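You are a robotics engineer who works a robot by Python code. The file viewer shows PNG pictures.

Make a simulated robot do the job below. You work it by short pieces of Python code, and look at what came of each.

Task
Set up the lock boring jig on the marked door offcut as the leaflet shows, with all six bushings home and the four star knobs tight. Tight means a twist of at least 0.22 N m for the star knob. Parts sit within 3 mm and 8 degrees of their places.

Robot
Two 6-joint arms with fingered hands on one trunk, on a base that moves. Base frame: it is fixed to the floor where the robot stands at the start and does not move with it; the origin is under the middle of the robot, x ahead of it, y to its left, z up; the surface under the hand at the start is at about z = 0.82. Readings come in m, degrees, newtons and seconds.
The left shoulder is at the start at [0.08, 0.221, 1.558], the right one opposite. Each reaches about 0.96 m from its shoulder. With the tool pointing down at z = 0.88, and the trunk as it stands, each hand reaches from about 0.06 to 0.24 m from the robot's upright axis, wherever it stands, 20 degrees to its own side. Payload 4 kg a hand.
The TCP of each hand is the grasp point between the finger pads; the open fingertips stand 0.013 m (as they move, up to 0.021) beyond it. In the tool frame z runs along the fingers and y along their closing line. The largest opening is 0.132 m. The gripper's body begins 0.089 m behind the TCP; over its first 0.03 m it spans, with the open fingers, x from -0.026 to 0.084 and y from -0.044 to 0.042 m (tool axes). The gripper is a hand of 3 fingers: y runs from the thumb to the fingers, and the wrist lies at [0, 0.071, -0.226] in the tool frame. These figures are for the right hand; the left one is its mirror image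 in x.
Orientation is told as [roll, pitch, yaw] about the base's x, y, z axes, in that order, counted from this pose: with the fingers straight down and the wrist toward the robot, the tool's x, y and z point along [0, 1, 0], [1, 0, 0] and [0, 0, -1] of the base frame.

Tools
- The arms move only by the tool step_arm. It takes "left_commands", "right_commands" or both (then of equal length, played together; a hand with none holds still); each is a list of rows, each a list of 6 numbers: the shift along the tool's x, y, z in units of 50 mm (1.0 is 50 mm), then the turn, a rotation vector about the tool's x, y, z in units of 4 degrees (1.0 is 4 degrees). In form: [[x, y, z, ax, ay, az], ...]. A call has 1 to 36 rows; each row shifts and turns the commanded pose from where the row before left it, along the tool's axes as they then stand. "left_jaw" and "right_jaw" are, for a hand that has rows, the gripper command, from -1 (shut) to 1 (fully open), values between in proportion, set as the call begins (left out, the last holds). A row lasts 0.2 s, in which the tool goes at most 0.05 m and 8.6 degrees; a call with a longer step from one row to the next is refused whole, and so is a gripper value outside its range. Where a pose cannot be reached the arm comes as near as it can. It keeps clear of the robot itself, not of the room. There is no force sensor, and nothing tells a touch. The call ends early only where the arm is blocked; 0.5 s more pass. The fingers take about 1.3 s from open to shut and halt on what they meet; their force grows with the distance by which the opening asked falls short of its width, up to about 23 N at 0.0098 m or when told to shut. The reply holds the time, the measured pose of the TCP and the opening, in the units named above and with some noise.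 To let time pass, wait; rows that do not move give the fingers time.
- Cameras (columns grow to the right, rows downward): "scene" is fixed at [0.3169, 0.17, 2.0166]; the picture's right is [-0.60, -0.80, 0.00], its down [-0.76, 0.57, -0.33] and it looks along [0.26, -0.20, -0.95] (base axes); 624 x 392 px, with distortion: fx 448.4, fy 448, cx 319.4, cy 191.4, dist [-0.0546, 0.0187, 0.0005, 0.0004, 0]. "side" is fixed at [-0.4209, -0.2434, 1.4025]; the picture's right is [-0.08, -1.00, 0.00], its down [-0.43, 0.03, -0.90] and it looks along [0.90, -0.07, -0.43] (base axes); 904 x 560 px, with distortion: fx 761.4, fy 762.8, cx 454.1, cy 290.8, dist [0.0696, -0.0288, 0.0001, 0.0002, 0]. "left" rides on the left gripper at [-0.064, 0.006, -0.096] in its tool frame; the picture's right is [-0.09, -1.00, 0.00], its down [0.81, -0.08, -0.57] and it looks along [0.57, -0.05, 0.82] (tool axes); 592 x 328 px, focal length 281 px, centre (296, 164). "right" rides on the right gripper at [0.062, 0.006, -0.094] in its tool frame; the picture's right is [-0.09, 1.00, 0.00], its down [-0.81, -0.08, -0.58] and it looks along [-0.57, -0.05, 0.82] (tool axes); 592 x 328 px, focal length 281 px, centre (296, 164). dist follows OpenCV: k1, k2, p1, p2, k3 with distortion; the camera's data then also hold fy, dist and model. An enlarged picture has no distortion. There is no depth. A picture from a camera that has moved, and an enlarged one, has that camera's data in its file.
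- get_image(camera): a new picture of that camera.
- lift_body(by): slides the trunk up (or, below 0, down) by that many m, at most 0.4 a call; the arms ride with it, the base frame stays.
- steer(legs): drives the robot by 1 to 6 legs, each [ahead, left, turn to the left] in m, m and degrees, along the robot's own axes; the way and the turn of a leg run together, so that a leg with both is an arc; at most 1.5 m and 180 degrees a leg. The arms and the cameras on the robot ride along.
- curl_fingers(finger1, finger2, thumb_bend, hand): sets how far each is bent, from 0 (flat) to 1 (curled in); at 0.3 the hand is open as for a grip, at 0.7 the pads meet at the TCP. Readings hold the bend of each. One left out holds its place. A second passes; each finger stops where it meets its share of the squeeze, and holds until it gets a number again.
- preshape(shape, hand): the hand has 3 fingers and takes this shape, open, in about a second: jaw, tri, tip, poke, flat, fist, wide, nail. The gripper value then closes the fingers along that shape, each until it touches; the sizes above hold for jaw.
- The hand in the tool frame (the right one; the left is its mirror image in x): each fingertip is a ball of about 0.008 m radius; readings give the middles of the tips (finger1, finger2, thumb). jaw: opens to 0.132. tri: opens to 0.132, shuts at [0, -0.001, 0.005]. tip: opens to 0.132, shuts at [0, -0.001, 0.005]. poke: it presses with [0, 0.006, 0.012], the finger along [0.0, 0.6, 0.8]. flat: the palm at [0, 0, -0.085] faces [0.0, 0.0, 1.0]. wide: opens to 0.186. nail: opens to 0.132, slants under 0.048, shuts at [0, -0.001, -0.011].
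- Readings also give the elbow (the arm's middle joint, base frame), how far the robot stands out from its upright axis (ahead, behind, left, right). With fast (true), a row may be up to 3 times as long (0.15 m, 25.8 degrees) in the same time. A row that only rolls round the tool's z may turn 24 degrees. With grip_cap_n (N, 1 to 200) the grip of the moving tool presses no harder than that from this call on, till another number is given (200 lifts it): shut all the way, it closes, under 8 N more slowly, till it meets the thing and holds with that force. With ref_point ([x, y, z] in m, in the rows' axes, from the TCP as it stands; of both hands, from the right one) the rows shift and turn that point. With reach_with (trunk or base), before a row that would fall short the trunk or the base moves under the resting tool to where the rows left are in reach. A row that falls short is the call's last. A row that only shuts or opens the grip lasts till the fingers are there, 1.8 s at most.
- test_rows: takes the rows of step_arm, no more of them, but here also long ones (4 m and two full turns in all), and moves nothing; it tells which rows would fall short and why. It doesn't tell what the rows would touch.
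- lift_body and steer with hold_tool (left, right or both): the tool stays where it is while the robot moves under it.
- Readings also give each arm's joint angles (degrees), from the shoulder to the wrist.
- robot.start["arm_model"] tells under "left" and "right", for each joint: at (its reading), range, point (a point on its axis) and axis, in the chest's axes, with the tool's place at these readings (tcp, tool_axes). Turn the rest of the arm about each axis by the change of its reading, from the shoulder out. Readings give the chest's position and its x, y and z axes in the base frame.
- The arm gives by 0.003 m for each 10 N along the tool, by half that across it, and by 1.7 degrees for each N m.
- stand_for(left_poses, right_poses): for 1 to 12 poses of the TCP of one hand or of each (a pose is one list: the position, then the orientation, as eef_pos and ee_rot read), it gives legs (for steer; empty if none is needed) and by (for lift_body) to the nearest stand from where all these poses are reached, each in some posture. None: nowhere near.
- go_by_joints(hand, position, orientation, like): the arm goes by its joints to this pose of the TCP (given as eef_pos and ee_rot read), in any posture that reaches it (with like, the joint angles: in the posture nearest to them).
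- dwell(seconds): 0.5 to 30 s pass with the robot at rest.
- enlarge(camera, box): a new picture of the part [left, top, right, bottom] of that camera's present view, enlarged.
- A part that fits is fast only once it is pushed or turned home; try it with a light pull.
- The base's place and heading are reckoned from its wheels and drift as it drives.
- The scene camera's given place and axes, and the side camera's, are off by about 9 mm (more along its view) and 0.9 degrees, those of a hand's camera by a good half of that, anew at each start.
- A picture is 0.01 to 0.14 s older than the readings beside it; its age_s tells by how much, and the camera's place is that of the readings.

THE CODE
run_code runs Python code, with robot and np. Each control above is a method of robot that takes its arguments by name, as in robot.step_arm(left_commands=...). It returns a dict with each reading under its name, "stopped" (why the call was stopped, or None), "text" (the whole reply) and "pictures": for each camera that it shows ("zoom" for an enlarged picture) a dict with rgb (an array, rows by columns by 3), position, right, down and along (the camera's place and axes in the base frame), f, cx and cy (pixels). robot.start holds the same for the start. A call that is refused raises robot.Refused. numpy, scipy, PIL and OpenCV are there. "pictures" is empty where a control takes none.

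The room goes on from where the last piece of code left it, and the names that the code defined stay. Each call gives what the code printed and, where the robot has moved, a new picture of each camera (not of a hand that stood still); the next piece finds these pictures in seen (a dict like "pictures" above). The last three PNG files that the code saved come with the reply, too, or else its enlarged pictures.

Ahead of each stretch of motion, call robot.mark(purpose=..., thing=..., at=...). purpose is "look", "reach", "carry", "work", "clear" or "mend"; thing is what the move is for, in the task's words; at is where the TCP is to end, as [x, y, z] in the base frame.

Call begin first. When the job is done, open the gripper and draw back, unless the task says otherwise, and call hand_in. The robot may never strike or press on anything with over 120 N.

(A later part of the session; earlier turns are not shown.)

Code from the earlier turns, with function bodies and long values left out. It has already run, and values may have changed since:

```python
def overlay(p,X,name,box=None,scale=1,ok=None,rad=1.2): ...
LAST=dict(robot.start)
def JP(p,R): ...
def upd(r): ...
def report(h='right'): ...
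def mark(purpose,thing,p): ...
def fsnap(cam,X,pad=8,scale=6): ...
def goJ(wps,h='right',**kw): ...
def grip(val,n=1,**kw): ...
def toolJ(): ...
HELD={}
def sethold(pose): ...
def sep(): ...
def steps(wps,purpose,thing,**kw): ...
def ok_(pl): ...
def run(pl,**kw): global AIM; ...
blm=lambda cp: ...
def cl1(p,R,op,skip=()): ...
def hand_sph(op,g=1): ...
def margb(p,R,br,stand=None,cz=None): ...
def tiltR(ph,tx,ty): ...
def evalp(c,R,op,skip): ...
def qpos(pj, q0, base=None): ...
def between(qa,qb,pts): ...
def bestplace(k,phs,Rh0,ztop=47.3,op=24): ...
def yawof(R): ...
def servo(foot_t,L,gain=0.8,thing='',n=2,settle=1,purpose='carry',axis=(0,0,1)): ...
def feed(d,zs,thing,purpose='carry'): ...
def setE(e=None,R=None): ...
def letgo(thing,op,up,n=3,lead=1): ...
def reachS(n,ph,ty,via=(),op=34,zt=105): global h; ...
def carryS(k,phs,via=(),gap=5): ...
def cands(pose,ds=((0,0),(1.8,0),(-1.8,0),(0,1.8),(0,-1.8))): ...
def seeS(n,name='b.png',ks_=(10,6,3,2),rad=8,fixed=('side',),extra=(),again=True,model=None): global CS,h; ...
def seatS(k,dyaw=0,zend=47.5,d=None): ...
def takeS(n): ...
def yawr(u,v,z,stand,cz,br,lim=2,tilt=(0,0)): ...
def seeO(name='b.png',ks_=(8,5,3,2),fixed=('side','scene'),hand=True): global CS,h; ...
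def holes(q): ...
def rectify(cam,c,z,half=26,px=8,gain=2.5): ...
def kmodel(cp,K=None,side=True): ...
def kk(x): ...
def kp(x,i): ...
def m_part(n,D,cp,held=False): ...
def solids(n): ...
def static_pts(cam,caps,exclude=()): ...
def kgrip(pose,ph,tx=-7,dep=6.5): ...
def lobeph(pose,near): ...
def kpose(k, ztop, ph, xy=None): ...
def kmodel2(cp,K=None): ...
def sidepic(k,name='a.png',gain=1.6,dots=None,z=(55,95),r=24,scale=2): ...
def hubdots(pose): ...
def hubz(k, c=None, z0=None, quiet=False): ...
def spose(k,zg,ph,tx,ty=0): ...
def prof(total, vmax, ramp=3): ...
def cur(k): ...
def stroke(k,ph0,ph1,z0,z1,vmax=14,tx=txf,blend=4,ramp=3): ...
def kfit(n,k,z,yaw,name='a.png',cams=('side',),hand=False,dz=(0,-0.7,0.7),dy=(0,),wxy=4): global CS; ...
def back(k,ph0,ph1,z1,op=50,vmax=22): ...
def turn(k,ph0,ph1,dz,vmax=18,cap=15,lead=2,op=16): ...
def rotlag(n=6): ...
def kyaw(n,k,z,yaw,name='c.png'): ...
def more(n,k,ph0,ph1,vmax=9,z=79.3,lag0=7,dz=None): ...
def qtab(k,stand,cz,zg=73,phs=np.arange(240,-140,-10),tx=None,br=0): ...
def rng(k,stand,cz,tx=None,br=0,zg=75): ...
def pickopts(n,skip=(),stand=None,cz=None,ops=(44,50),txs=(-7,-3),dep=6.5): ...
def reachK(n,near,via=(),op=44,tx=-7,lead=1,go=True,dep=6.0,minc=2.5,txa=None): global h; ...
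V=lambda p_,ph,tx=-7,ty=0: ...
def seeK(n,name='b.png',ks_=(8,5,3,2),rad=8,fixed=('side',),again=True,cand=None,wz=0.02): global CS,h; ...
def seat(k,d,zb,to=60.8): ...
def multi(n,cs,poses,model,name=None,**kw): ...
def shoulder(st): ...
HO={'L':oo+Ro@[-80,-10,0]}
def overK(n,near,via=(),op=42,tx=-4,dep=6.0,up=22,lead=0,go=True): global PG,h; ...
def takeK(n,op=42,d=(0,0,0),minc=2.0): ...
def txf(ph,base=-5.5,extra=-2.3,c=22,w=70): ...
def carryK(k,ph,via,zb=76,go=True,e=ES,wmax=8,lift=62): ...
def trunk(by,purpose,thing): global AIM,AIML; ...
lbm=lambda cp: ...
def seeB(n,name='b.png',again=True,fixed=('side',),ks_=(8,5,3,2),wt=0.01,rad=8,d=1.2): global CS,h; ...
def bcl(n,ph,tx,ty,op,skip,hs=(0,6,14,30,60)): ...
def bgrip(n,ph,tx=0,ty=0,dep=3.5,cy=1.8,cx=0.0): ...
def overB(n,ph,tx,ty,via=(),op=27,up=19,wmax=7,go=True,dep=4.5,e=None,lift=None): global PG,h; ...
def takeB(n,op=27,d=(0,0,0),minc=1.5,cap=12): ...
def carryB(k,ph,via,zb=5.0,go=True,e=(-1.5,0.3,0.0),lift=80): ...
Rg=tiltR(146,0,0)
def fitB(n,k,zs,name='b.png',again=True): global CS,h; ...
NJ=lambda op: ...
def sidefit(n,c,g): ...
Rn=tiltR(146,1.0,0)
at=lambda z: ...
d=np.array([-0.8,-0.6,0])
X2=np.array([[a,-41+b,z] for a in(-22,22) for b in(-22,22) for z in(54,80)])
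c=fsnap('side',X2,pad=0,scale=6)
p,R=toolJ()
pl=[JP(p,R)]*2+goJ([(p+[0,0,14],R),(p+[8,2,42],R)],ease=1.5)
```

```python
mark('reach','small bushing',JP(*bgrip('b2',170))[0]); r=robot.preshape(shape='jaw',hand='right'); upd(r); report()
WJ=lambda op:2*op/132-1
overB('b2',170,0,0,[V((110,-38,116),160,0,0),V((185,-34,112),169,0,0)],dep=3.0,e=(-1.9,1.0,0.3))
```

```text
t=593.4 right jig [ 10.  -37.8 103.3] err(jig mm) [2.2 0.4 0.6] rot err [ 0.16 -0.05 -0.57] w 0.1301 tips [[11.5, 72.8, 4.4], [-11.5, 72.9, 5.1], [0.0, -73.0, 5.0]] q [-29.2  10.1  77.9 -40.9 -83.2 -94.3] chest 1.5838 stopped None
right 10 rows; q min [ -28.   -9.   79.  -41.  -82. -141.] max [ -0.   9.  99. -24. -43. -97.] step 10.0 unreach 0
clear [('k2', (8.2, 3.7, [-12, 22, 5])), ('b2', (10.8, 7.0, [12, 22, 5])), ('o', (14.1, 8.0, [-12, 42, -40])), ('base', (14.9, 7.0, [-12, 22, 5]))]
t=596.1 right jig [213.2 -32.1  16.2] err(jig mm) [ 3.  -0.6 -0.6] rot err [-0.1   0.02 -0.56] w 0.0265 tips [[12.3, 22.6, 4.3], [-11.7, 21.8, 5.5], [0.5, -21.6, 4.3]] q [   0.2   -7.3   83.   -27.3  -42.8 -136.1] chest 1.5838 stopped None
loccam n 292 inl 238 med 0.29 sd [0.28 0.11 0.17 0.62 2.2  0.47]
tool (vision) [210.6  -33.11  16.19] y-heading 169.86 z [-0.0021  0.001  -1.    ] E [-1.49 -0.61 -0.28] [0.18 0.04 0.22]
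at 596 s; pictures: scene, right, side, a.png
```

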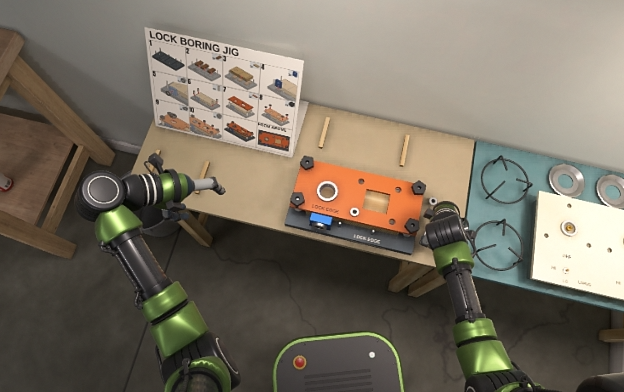

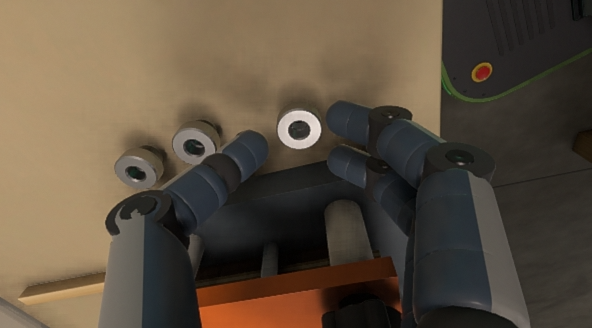

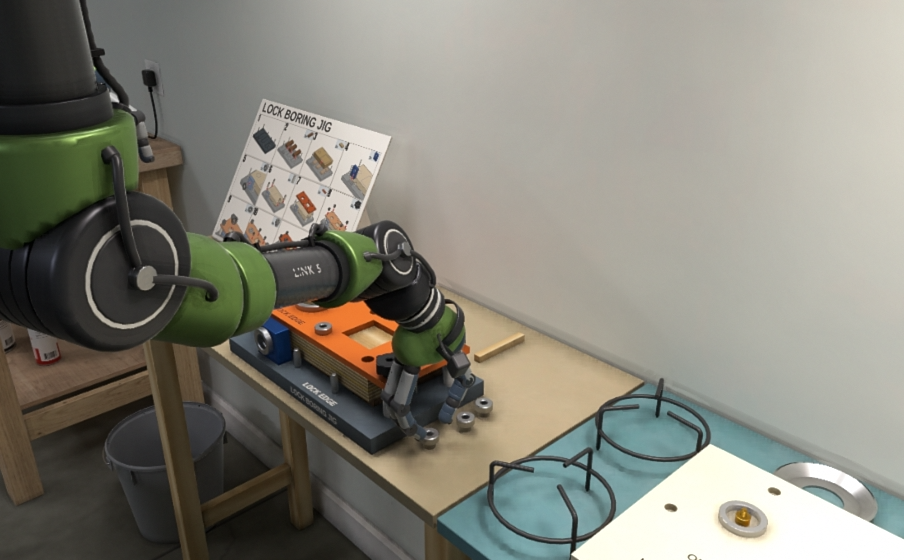

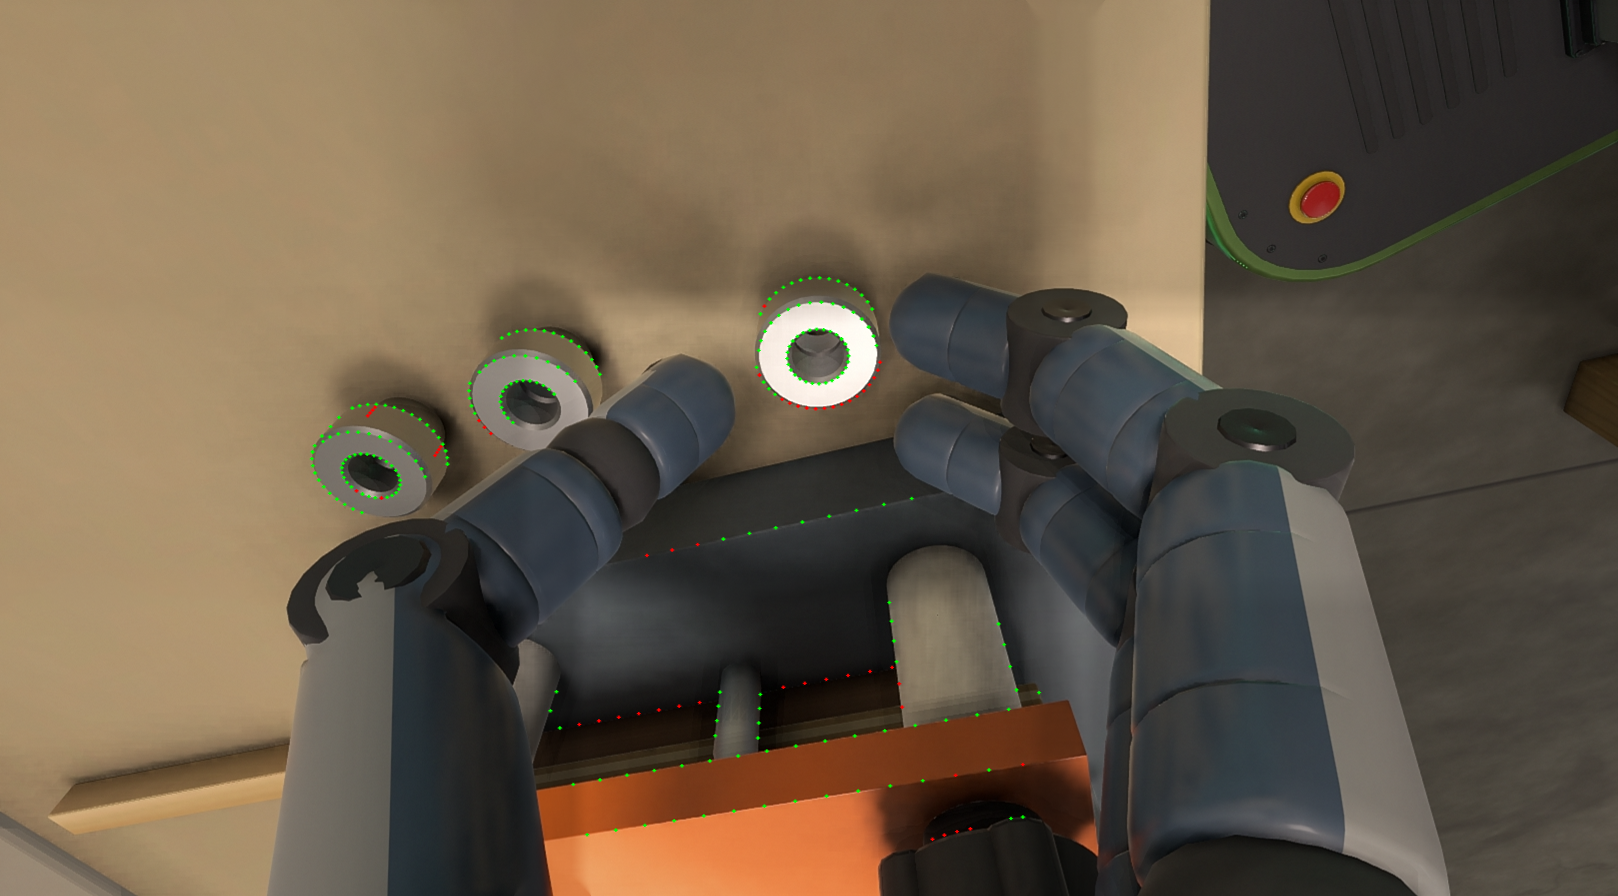

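```python
q=takeB('b2',d=(0,-0.5,0))
```

```text
off [ 0.4 -1.1  0. ]
clear [('b2', (3.2, 2.0, [12, 22, 5])), ('b3', (7.6, 4.0, [0, -30, -8])), ('table', (8.1, 4.0, [12, 22, 5])), ('base', (9.7, 3.0, [-12, 28, -5]))]
t=597.7 right jig [213.  -31.8  -1.9] err(jig mm) [2.7 0.4 0.3] rot err [-0.1   0.02 -0.66] w 0.0265 tips [[12.3, 22.6, 4.3], [-11.7, 21.8, 5.5], [0.5, -21.6, 4.3]] q [   0.4   -6.    78.4  -29.   -39.8 -133.9] chest 1.5839 stopped None
t=599.0 right jig [212.5 -31.6  -2.3] err(jig mm) [ 2.3  0.6 -0.1] rot err [-0.1   0.02 -0.66] w 0.0152 tips [[12.5, 14.5, 5.0], [-11.7, 16.1, 4.6], [0.0, -16.1, 2.8]] q [   0.3   -6.    78.3  -29.1  -39.8 -133.8] chest 1.5838 stopped None
sep 31.400000000000002
loccam n 142 inl 124 med 0.21 sd [0.11 0.15 0.09 0.74 0.69 0.83]
tool (vision) [210.87 -32.37  -2.9 ] y-heading 169.76 z [ 0.005   0.0019 -1.    ] E [-0.88 -0.81 -0.96] [ 0.29 -0.25 -0.03]
[0.7, 0.67, 0.66, 0.44, 0.4]
b2 at [210.02 -34.17  -3.36] tilt/yaw(deg about u,v,z) [ 3.08 -0.38  0.  ] ['46/74 med 0.34', '41/54 med 0.41'] sd [0.04 0.03 0.06 3.52 1.63 0.2 ]
bottom [210.16 -33.1  -23.33] axis [-0.007 -0.054  0.999] in tool [-0.5  1.9  0.4]
at 599 s; pictures: scene, right, side, b.png
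```

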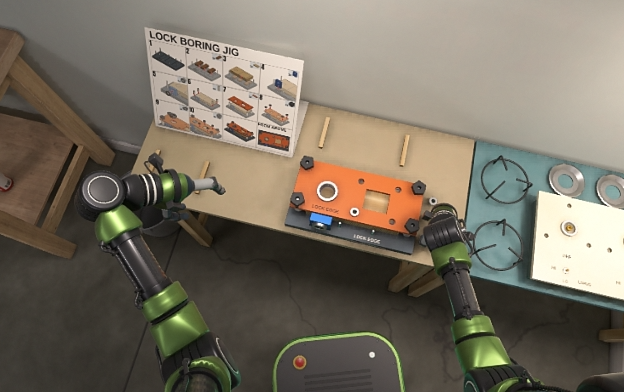

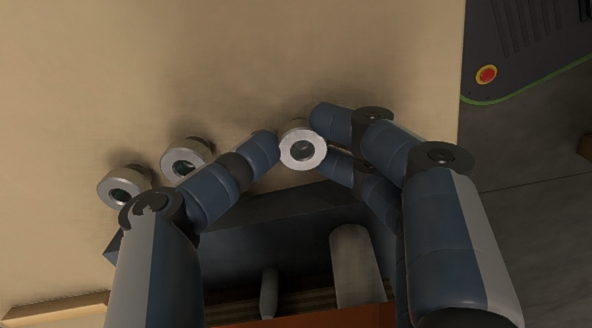

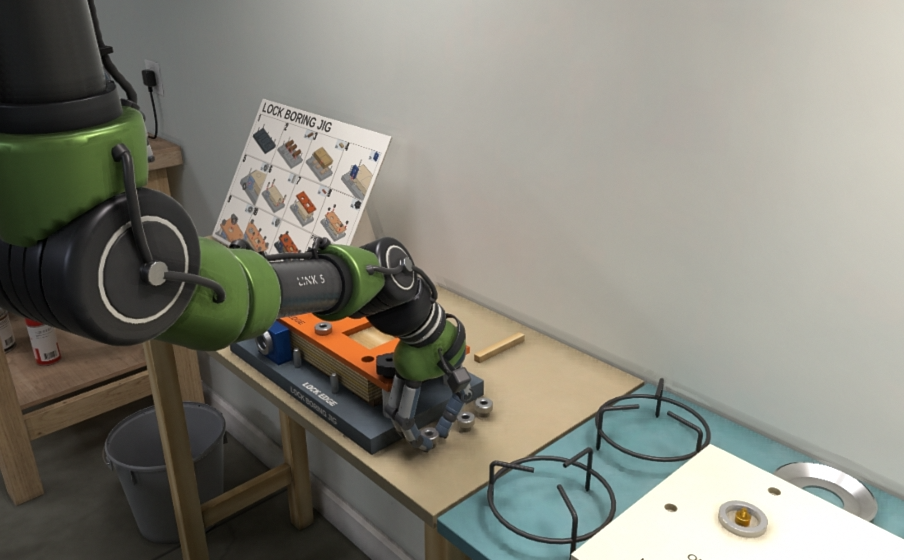

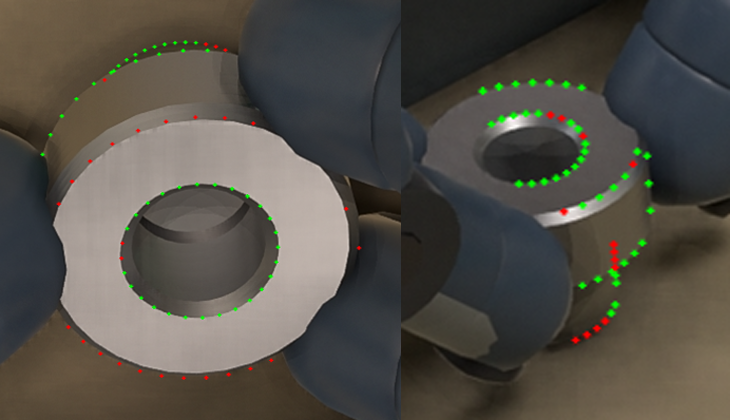

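```python
carryB('s2',160,[V((180,-18,116),168,0,0),V((90,17,112),164,0,0)],go=True,e=(-2.4,-0.3,-0.6),lift=86)
q=seeB('b2',d=1.2); print(HO['s2'])
```

```text
right 13 rows; q min [ -20.   -9.   57.  -35.  -68. -141.] max [  -0.   23.   97.  -24.  -40. -110.] step 11.0 unreach 0
clear [('o', (5.0, 10.0, 'held')), ('k2', (9.0, 2.3, [-12, 16, 5])), ('w', (15.1, 10.0, 'held')), ('base', (18.8, 0.0, [-12, 16, 5])), ('table', (23.8, 0.0, 'held'))]
t=602.0 right jig [ 4.4 52.3 82.6] err(jig mm) [2.2 2.5 0.3] rot err [-0.39  0.28  0.24] w 0.0154 tips [[12.5, 14.5, 5.0], [-12.1, 15.6, 5.5], [0.0, -16.1, 2.8]] q [ -19.8   21.7   59.   -34.5  -64.1 -111. ] chest 1.5839 stopped None
sep 31.150000000000002
loccam n 264 inl 197 med 0.3 sd [0.05 0.08 0.05 0.42 0.3  0.25]
tool (vision) [ 0.94 51.6  82.34] y-heading 160.81 z [-0.0152 -0.0576 -0.9982] E [-2.11  0.93 -0.9 ] [-0.09  0.07  0.78]
[0.72, 0.62, 0.54, 0.4, 0.37]
b2 at [-0.27 49.95 82.04] tilt/yaw(deg about u,v,z) [ 0.58 -0.31 -8.95] ['44/76 med 0.29', '59/67 med 0.55'] sd [0.03 0.02 0.05 2.28 1.63 0.2 ]
bottom [-0.14 50.15 62.04] axis [-0.006 -0.01   1.   ] in tool [-0.6  1.9  0.4]
[-0.4887 48.7163 57.2806]
at 602 s; pictures: scene, right, side, b.png
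```

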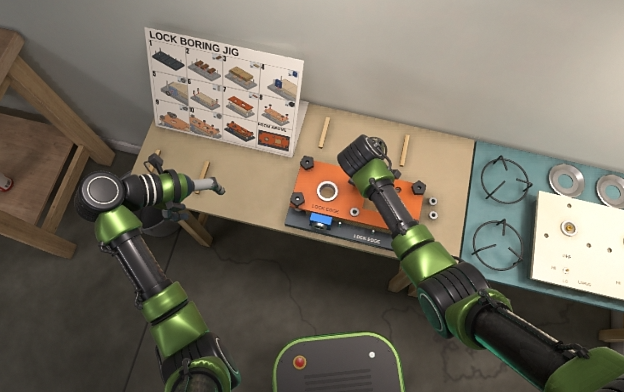

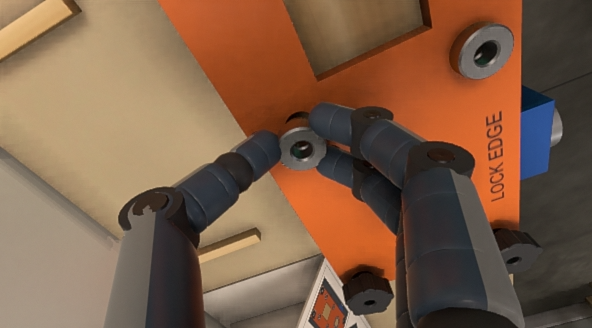

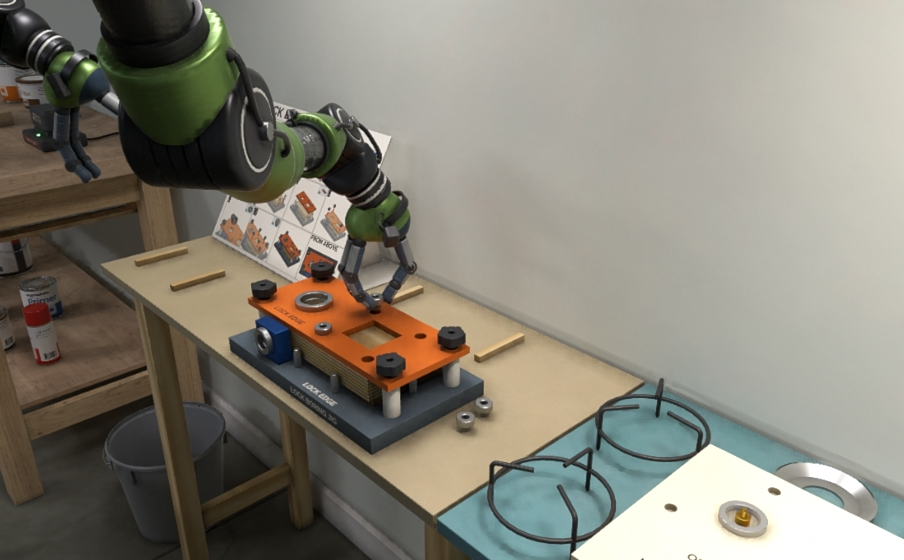

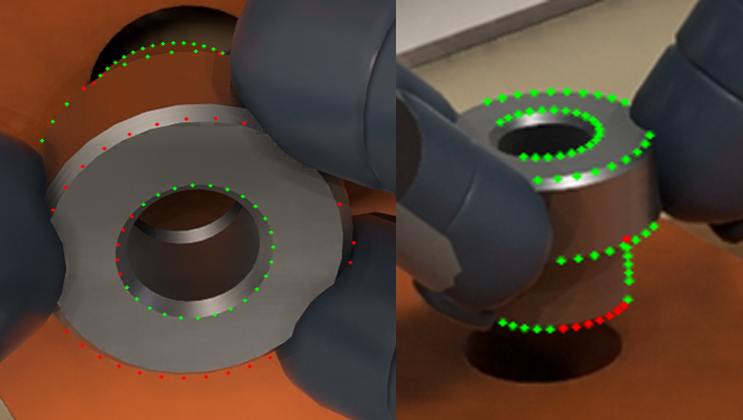

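```python
DH=np.array([-0.15,0.25]); sethold(q); servo((*(HO['s2'][:2]+DH),58.0),20,0.85,'small bushing',n=2,settle=1)
q=seeB('b2',d=0.8); print(HO['s2'][:2]+DH)
```

```text
in hand [-0.6   1.93  0.41] [-175.3   15.7    0.4]
t=602.7 right jig [ 3.2 49.2 78.1] err(jig mm) [ 2.6 -1.6 -0.2] rot err [-0.03 -0.19 -0.97] w 0.0154 tips [[12.5, 14.5, 5.0], [-12.1, 15.6, 5.5], [0.0, -16.1, 2.8]] q [ -19.7   22.1   57.8  -34.1  -63.8 -110.5] chest 1.5838 stopped None
loccam n 262 inl 192 med 0.26 sd [0.04 0.07 0.04 0.41 0.28 0.23]
tool (vision) [ 0.38 49.97 78.25] y-heading 160.37 z [-0.0197 -0.0674 -0.9975] E [-2.38  0.11 -0.93] [-0.12 -0.05  0.34]
[0.73, 0.72, 0.71, 0.7, 0.68]
b2 at [-0.9  48.36 77.85] tilt/yaw(deg about u,v,z) [-0.16 -0.12 -9.4 ] ['44/76 med 0.26', '57/67 med 0.49'] sd [0.03 0.02 0.05 2.16 1.61 0.2 ]
bottom [-0.86 48.3  57.85] axis [-0.002  0.003  1.   ] in tool [-0.7  1.9  0.5]
[-0.6387 48.9663]
at 603 s; pictures: scene, right, side, b.png
```

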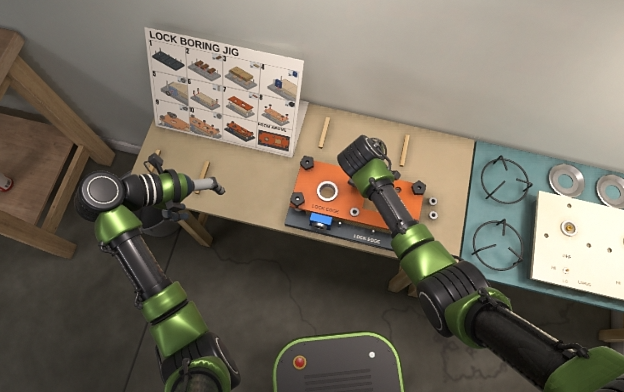

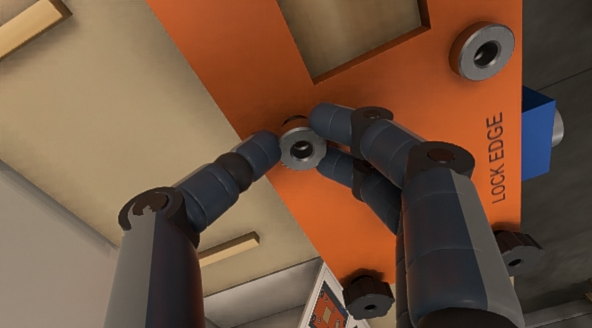

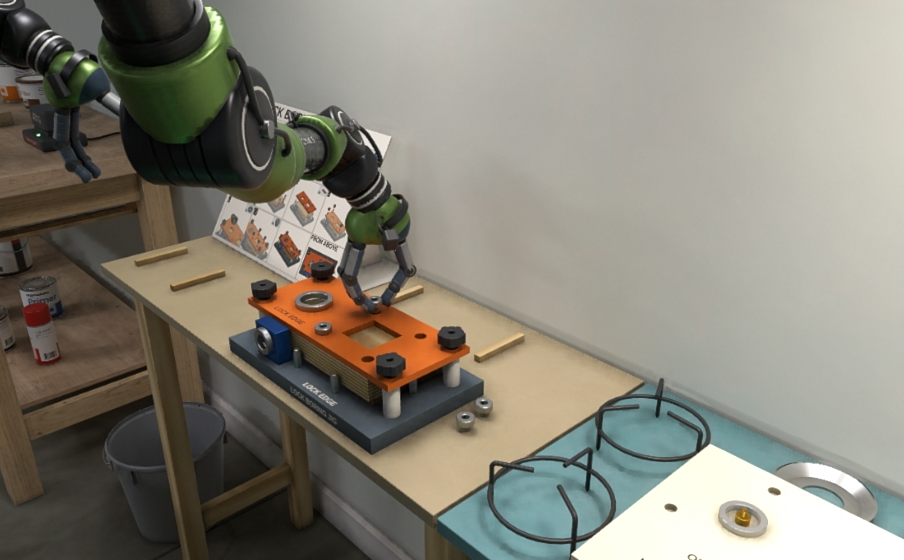

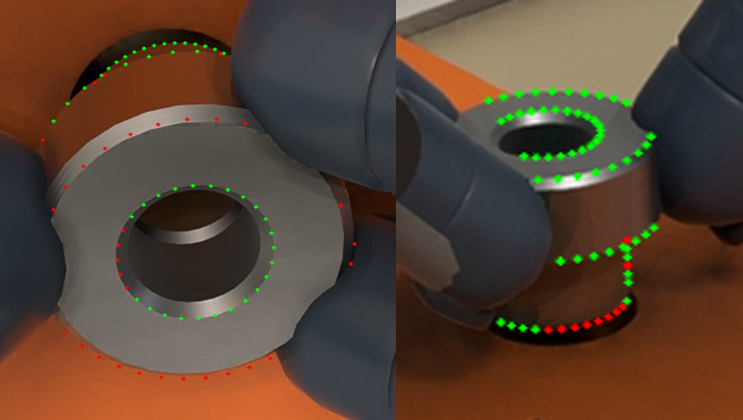

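```python
sethold(q); feed((0.15,0.35),[1.0,2.5,4.3,5.2,5.2],'small bushing')
q=seeB('b2',d=0.8); print(HO['s2'],sep())
```

```text
in hand [-0.67  1.91  0.53] [-175.4   15.7    0.4]
t=604.3 right jig [ 2.7 50.9 72.5] err(jig mm) [ 2.2  0.6 -0.6] rot err [-0.   -0.07 -0.63] w 0.0161 tips [[11.4, 13.2, 4.7], [-11.8, 13.9, 5.2], [0.0, -16.6, 3.8]] q [ -19.7   22.5   56.2  -34.4  -62.9 -109.6] chest 1.5838 stopped None
loccam n 256 inl 166 med 0.29 sd [0.04 0.08 0.04 0.45 0.3  0.24]
tool (vision) [-0.48 50.01 73.05] y-heading 160.3 z [-0.0209 -0.0667 -0.9976] E [-3.39 -0.19 -0.93] [-0.08  0.01  0.27]
[0.72, 0.72, 0.72, 0.62, 0.61]
b2 at [-1.42 49.81 72.3 ] tilt/yaw(deg about u,v,z) [-3.05 -0.24 -9.46] ['31/58 med 0.42', '45/47 med 0.33'] sd [0.04 0.02 0.05 4.15 3.52 0.2 ]
bottom [-1.43 48.74 52.33] axis [0.    0.053 0.999] in tool [-0.8  0.5  0.8]
[-0.4887 48.7163 57.2806] 30.15
at 604 s; pictures: scene, right, side, b.png
```

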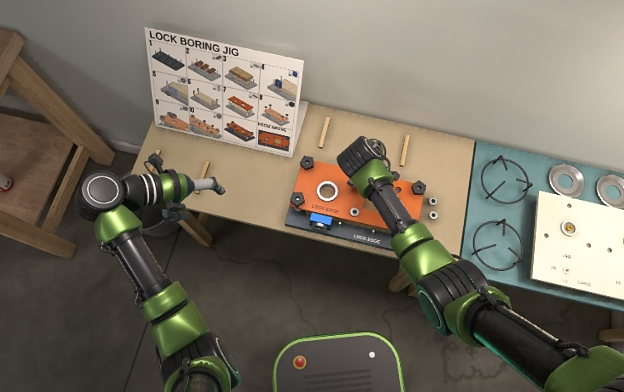

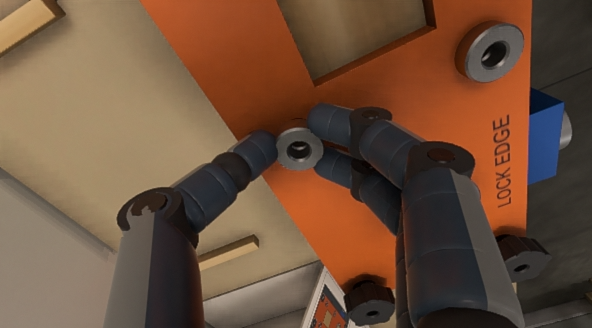

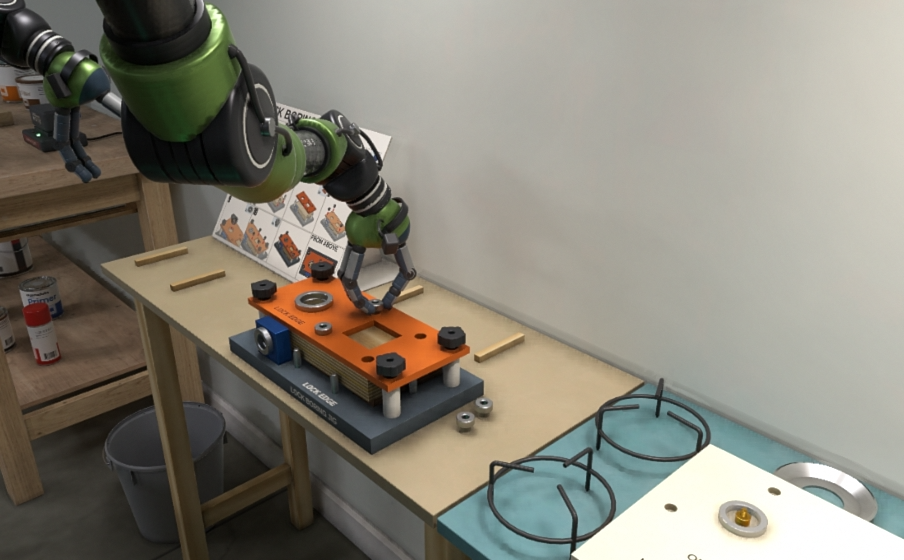

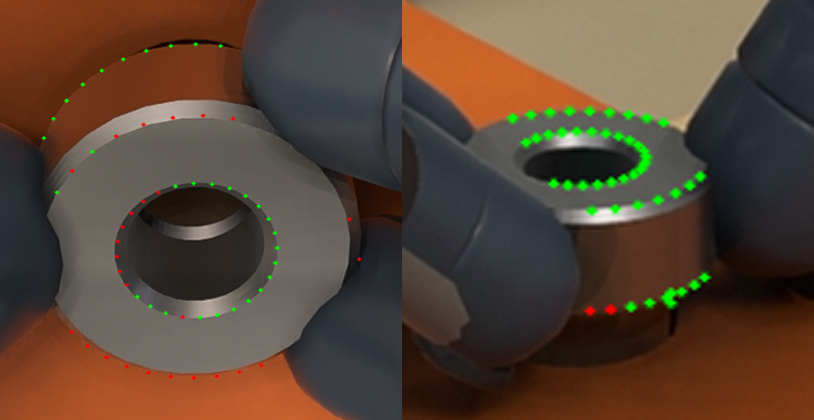

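```python
def releaseB(n,k,to=(6,0,24)):
    HELD.clear(); p,R=toolJ(); to=np.array(to,float)
    steps([(p,R),(p+[0,0,0.5],R),(p+[0,0,6],R),(p+[to[0]*0.3,to[1]*0.3,16],R),(p+to,R)],'clear','small bushing',right_jaw=WJ(27))
    return fitB(n,k,(10,11,12,13,14,15))
q=releaseB('b2','s2',(8,-1,26))
```

```text
t=606.5 right jig [11.5 48.2 98.3] err(jig mm) [ 4.  -0.8 -0.8] rot err [-0.01 -0.04 -0.47] w 0.0269 tips [[11.8, 22.0, 4.7], [-12.4, 21.4, 6.3], [-0.6, -21.4, 3.7]] q [ -19.1   19.9   64.6  -32.7  -67.4 -113.7] chest 1.5839 stopped None
loccam n 277 inl 177 med 0.54 sd [0.07 0.14 0.08 0.74 0.48 0.44]
tool (vision) [ 7.37 48.99 98.4 ] y-heading 160.48 z [-0.0248 -0.0754 -0.9968] E [-3.54 -0.22 -1.58] [-0.57  0.25  0.44]
[0.7, 0.69, 0.48, 0.26, 0.24, 0.23]
b2 at [-0.94 49.26 66.86] tilt/yaw(deg about u,v,z) [-0.32 -0.88  0.  ] ['53/80 med 0.54', '62/86 med 0.57'] sd [0.03 0.02 0.05 4.05 3.06 0.2 ]
top over plate 9.58 off [-0.45  0.54]
at 606 s; pictures: scene, right, side, b.png
```

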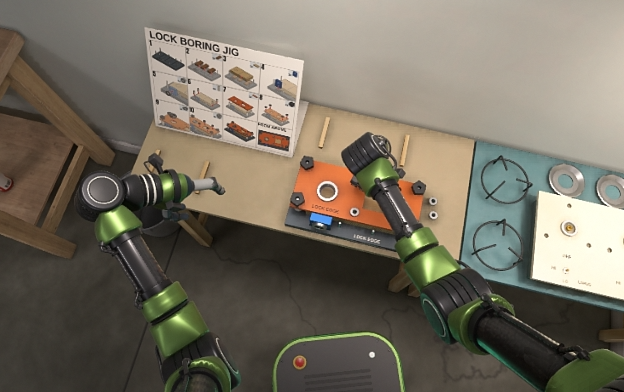

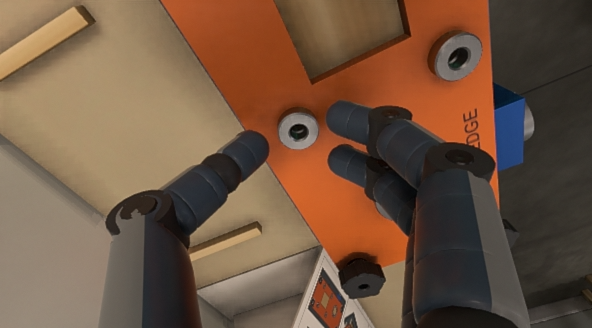

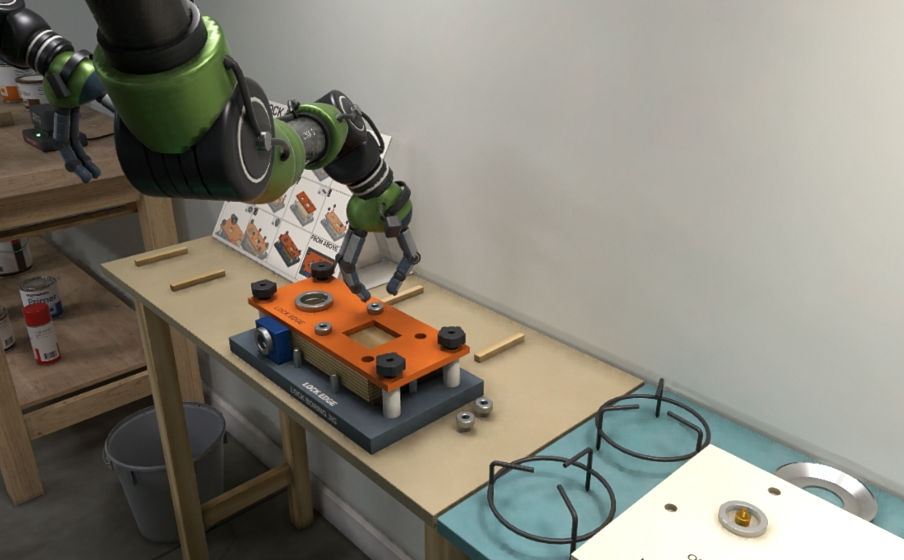

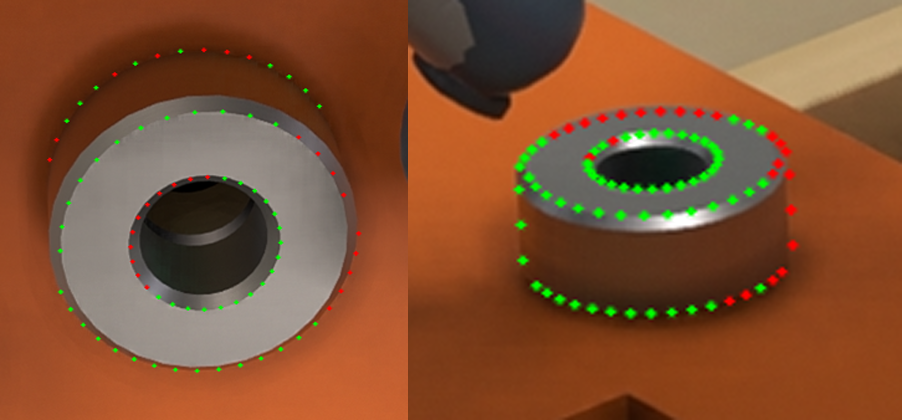

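```python
for ph,ty in((146,-7),(148,-6),(150,-5)): print(ph,ty,bcl('b3',ph,0,ty,27,()))
overB('b3',148,0,-6,[V((100,38,116),154,-1,-3),V((185,27,114),149,0,-6)],dep=3.6,e=(-1.7,0.3,0.0))
```

```text
146 -7 (np.float64(6.903488642349778), 'o', np.float64(2.9954874602581825))
148 -6 (np.float64(7.255540202607525), 'b4', np.float64(3.011310247981317))
150 -5 (np.float64(6.255513014861528), 'b4', np.float64(3.025287454097878))
right 11 rows; q min [ -19.   -1.   66.  -35.  -68. -120.] max [   3.   19.   91.  -30.  -48. -112.] step 7.0 unreach 0
clear [('o', (8.5, 8.0, [-12, 42, -40])), ('b3', (9.3, 8.0, [12, 22, 5])), ('b4', (13.8, 9.0, [0, -22, 4])), ('base', (14.9, 9.0, [-12, 22, 5]))]
t=608.9 right jig [217.2  24.9  15.4] err(jig mm) [ 1.  -0.3 -0.8] rot err [-0.33 -0.15 -0.36] w 0.0269 tips [[11.8, 22.0, 4.7], [-12.4, 21.4, 6.3], [-0.6, -21.4, 3.7]] q [   2.9    1.1   73.8  -34.8  -48.1 -112.1] chest 1.5845 stopped None
loccam n 206 inl 151 med 0.42 sd [0.2  0.15 0.14 0.71 1.62 0.76]
tool (vision) [214.86  24.51  15.24] y-heading 147.89 z [-0.08    0.0558 -0.9952] E [-3.   -0.37 -0.94] [ 0.13 -0.57  0.25]
at 609 s; pictures: scene, right, side, a.png
```

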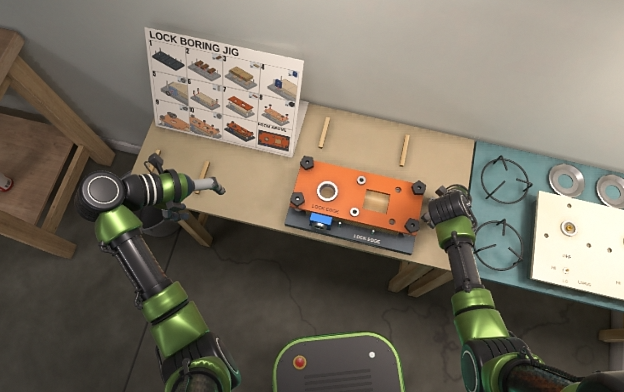

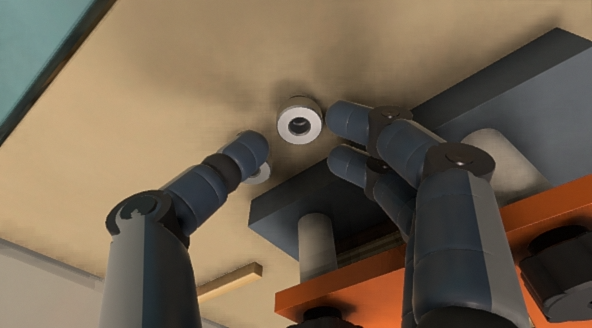

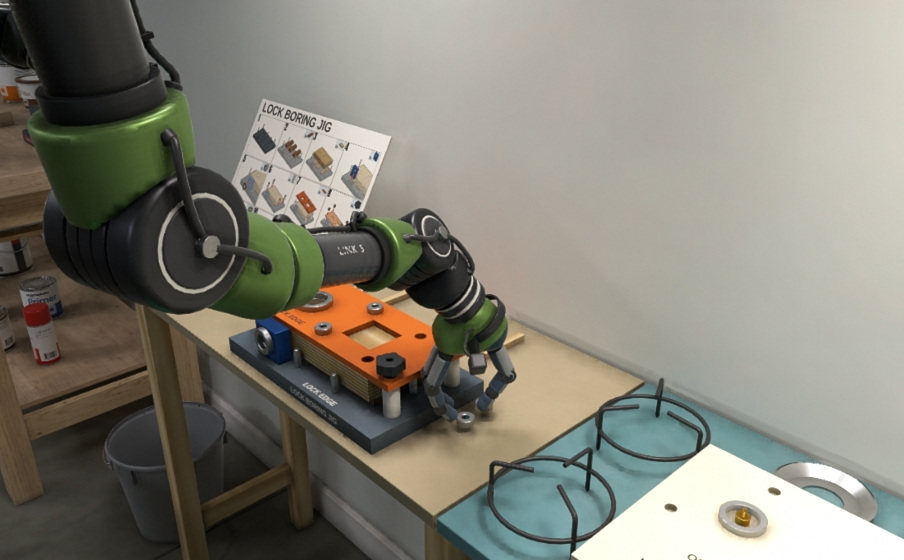

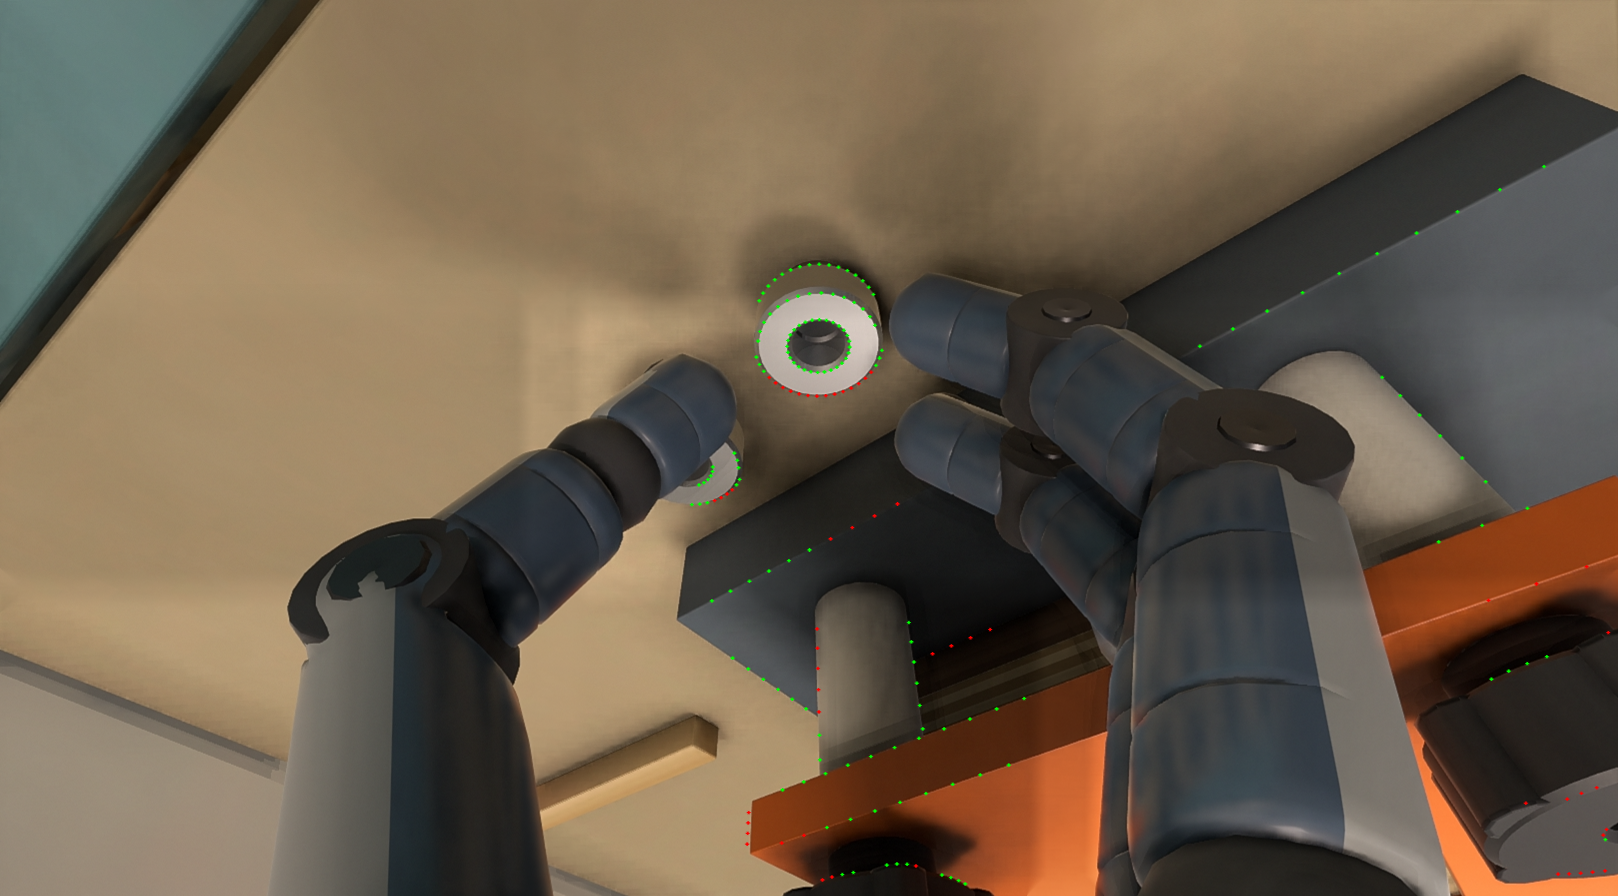

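```python
q=takeB('b3',d=(-0.2,-0.4,0))
```

```text
off [-1.1 -0.3  0. ]
clear [('b3', (3.0, 4.0, [12, 22, 5])), ('table', (6.3, 4.0, [12, 22, 5])), ('o', (6.8, 0.7, [-12, 45, -49])), ('b4', (6.9, 3.0, [0, -25, 0]))]
t=610.1 right jig [219.2  25.5  -1.5] err(jig mm) [3.4 0.8 1.3] rot err [-0.09  0.41 -0.37] w 0.0269 tips [[11.8, 22.0, 4.7], [-12.4, 21.4, 6.3], [-0.6, -21.4, 3.7]] q [   3.4    1.8   69.8  -36.2  -44.7 -109.8] chest 1.5845 stopped None
t=611.3 right jig [219.3  25.4  -2. ] err(jig mm) [3.5 0.7 0.8] rot err [-0.18  0.47 -0.37] w 0.0153 tips [[11.7, 14.4, 5.0], [-12.2, 15.5, 4.9], [-0.6, -16.0, 2.6]] q [   3.4    1.8   69.7  -36.2  -44.6 -109.8] chest 1.5844 stopped None
sep 30.95
loccam n 106 inl 85 med 0.25 sd [0.23 0.27 0.2  0.87 2.09 1.36]
tool (vision) [216.56  24.3   -2.52] y-heading 147.87 z [-0.0898  0.0614 -0.9941] E [-2.23 -0.8  -0.65] [ 0.47 -0.5   0.12]
[0.7, 0.69, 0.69, 0.68, 0.47]
b3 at [215.08  23.91  -3.76] tilt/yaw(deg about u,v,z) [ 1.66 -0.34 -0.  ] ['47/74 med 0.74', '56/74 med 0.47'] sd [0.04 0.03 0.06 2.35 2.14 0.2 ]
bottom [215.2   24.49 -23.75] axis [-0.006 -0.029  1.   ] in tool [-0.9  1.1  1.3]
at 611 s; pictures: scene, right, side, b.png
```

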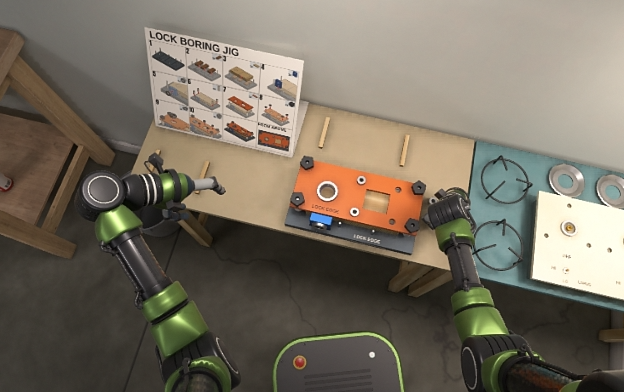

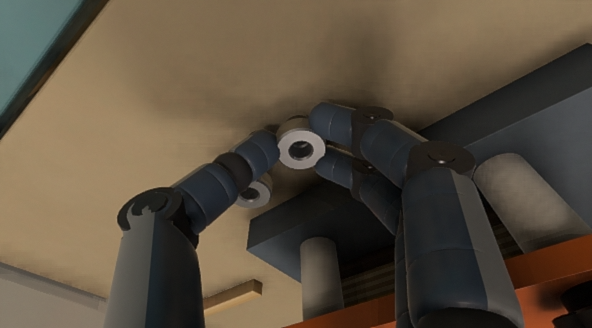

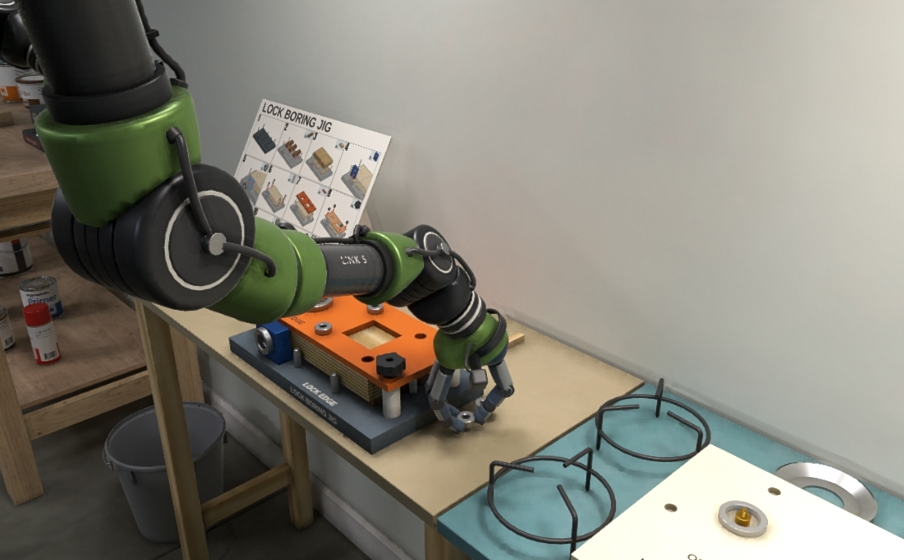

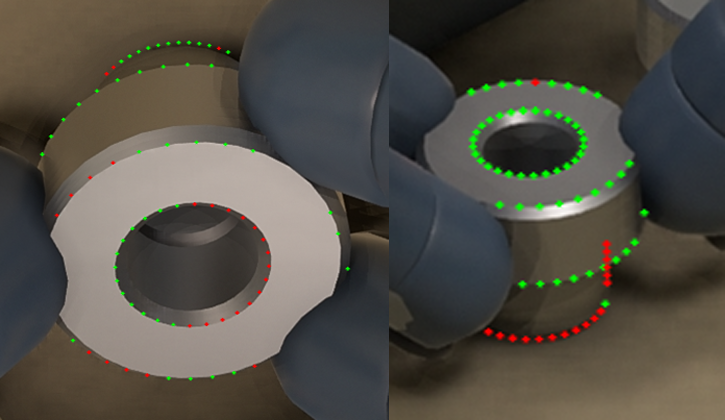

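```python
via=[V((185,8,116),152,0,-6),V((135,-20,116),158,0,-6)]
carryB('s3',162,via,go=True,e=(-2.8,0.0,-0.9),lift=86)
q=seeB('b3',d=1.2); print(HO['s3'])
```

```text
right 11 rows; q min [ -15.   -5.   70.  -37.  -64. -122.] max [   3.    2.   97.  -29.  -45. -109.] step 8.0 unreach 0
clear [('o', (5.0, 8.0, 'held')), ('k2', (10.3, 5.3, 'held')), ('w', (15.1, 8.0, 'held')), ('b4', (19.2, 0.0, [0, -16, 4])), ('base', (20.5, 0.0, [-12, 16, 5]))]
t=614.2 right jig [102.7 -41.7  83.6] err(jig mm) [ 1.  -0.7 -0.2] rot err [-0.61  0.26 -0.23] w 0.0154 tips [[11.7, 14.4, 5.0], [-12.2, 15.5, 4.9], [-0.6, -16.0, 2.6]] q [ -14.9   -4.6   92.1  -29.7  -61.4 -117.7] chest 1.5844 stopped None
sep 30.95
loccam n 580 inl 338 med 0.6 sd [0.03 0.05 0.07 0.44 0.18 0.17]
tool (vision) [101.75 -41.67  82.69] y-heading 162.29 z [-0.1079  0.0014 -0.9942] E [-2.2  -1.5  -1.69] [ 0.11 -0.08  0.33]
[0.7, 0.7, 0.69, 0.66, 0.29]
b3 at [100.83 -42.74  82.14] tilt/yaw(deg about u,v,z) [ 1.42  2.1  14.43] ['48/75 med 0.32', '56/73 med 0.40'] sd [0.04 0.02 0.05 2.21 1.51 0.2 ]
bottom [100.05 -42.34  62.16] axis [ 0.039 -0.02   0.999] in tool [-0.5  1.3  0.6]
[ 99.813  -40.9472  57.2682]
at 614 s; pictures: scene, right, side, b.png
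```

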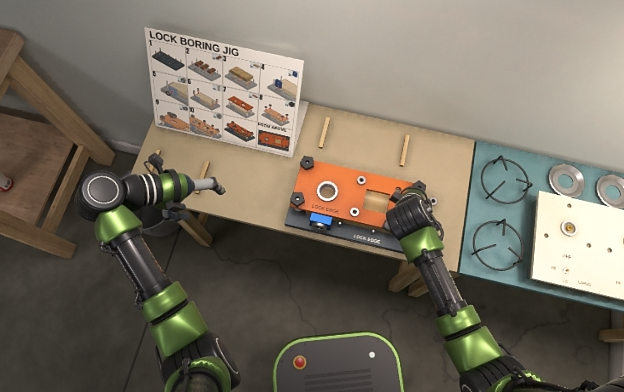

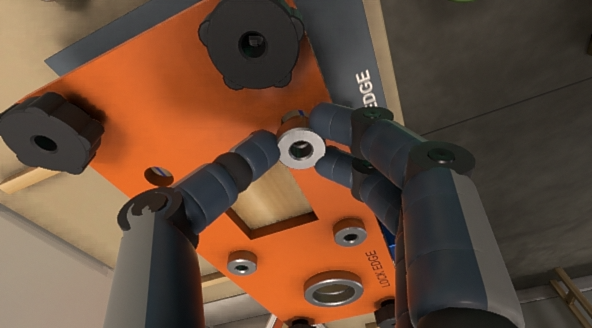

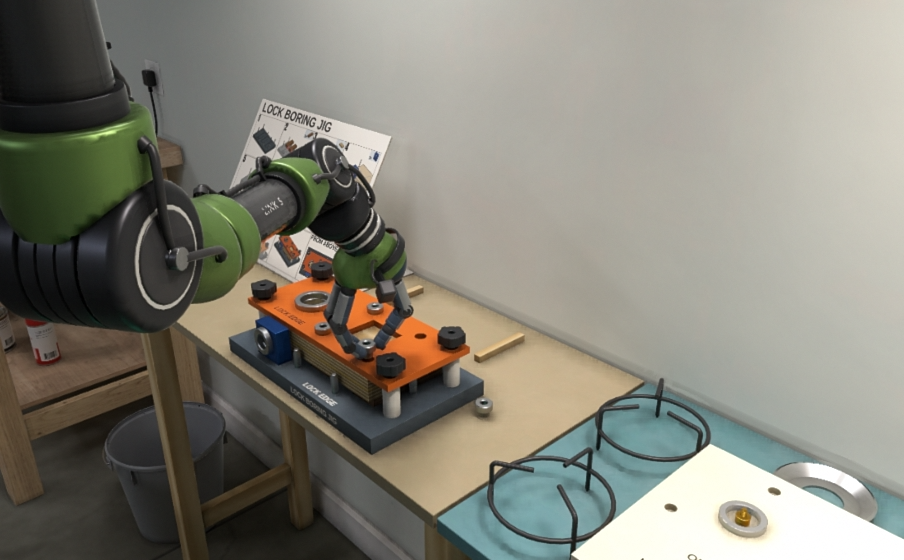

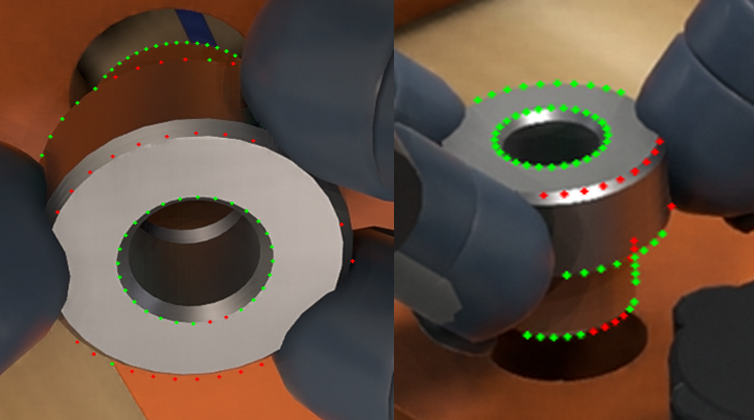

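```python
sethold(q); servo((*(HO['s3'][:2]+DH),58.0),20,0.8,'small bushing',n=2,settle=1)
q=seeB('b3',d=0.8); print(HO['s3'][:2]+DH)
```

```text
in hand [-0.48  1.28  0.65] [-171.7   49.7    6.1]
t=614.9 right jig [103.4 -38.6  79.9] err(jig mm) [2.8 1.4 1.3] rot err [-0.   -0.03 -0.37] w 0.0162 tips [[11.7, 14.4, 5.0], [-12.2, 15.5, 4.9], [-0.6, -16.0, 2.6]] q [ -15.6   -3.    89.8  -30.9  -63.  -117.8] chest 1.585 stopped None
loccam n 560 inl 221 med 1.03 sd [0.04 0.05 0.04 0.34 0.24 0.22]
tool (vision) [100.98 -39.2   78.66] y-heading 162.24 z [-0.0766 -0.015  -0.997 ] E [-1.85 -0.75 -1.6 ] [0.3  0.37 0.35]
[0.73, 0.69, 0.69, 0.68, 0.67]
b3 at [ 99.85 -40.07  77.76] tilt/yaw(deg about u,v,z) [-0.17  0.09 14.44] ['51/75 med 0.28', '50/68 med 0.54'] sd [0.04 0.03 0.05 2.57 1.51 0.2 ]
bottom [ 99.82 -40.13  57.76] axis [0.001 0.003 1.   ] in tool [-0.7  1.1  1. ]
[ 99.663  -40.6972]
at 615 s; pictures: scene, right, side, b.png
```

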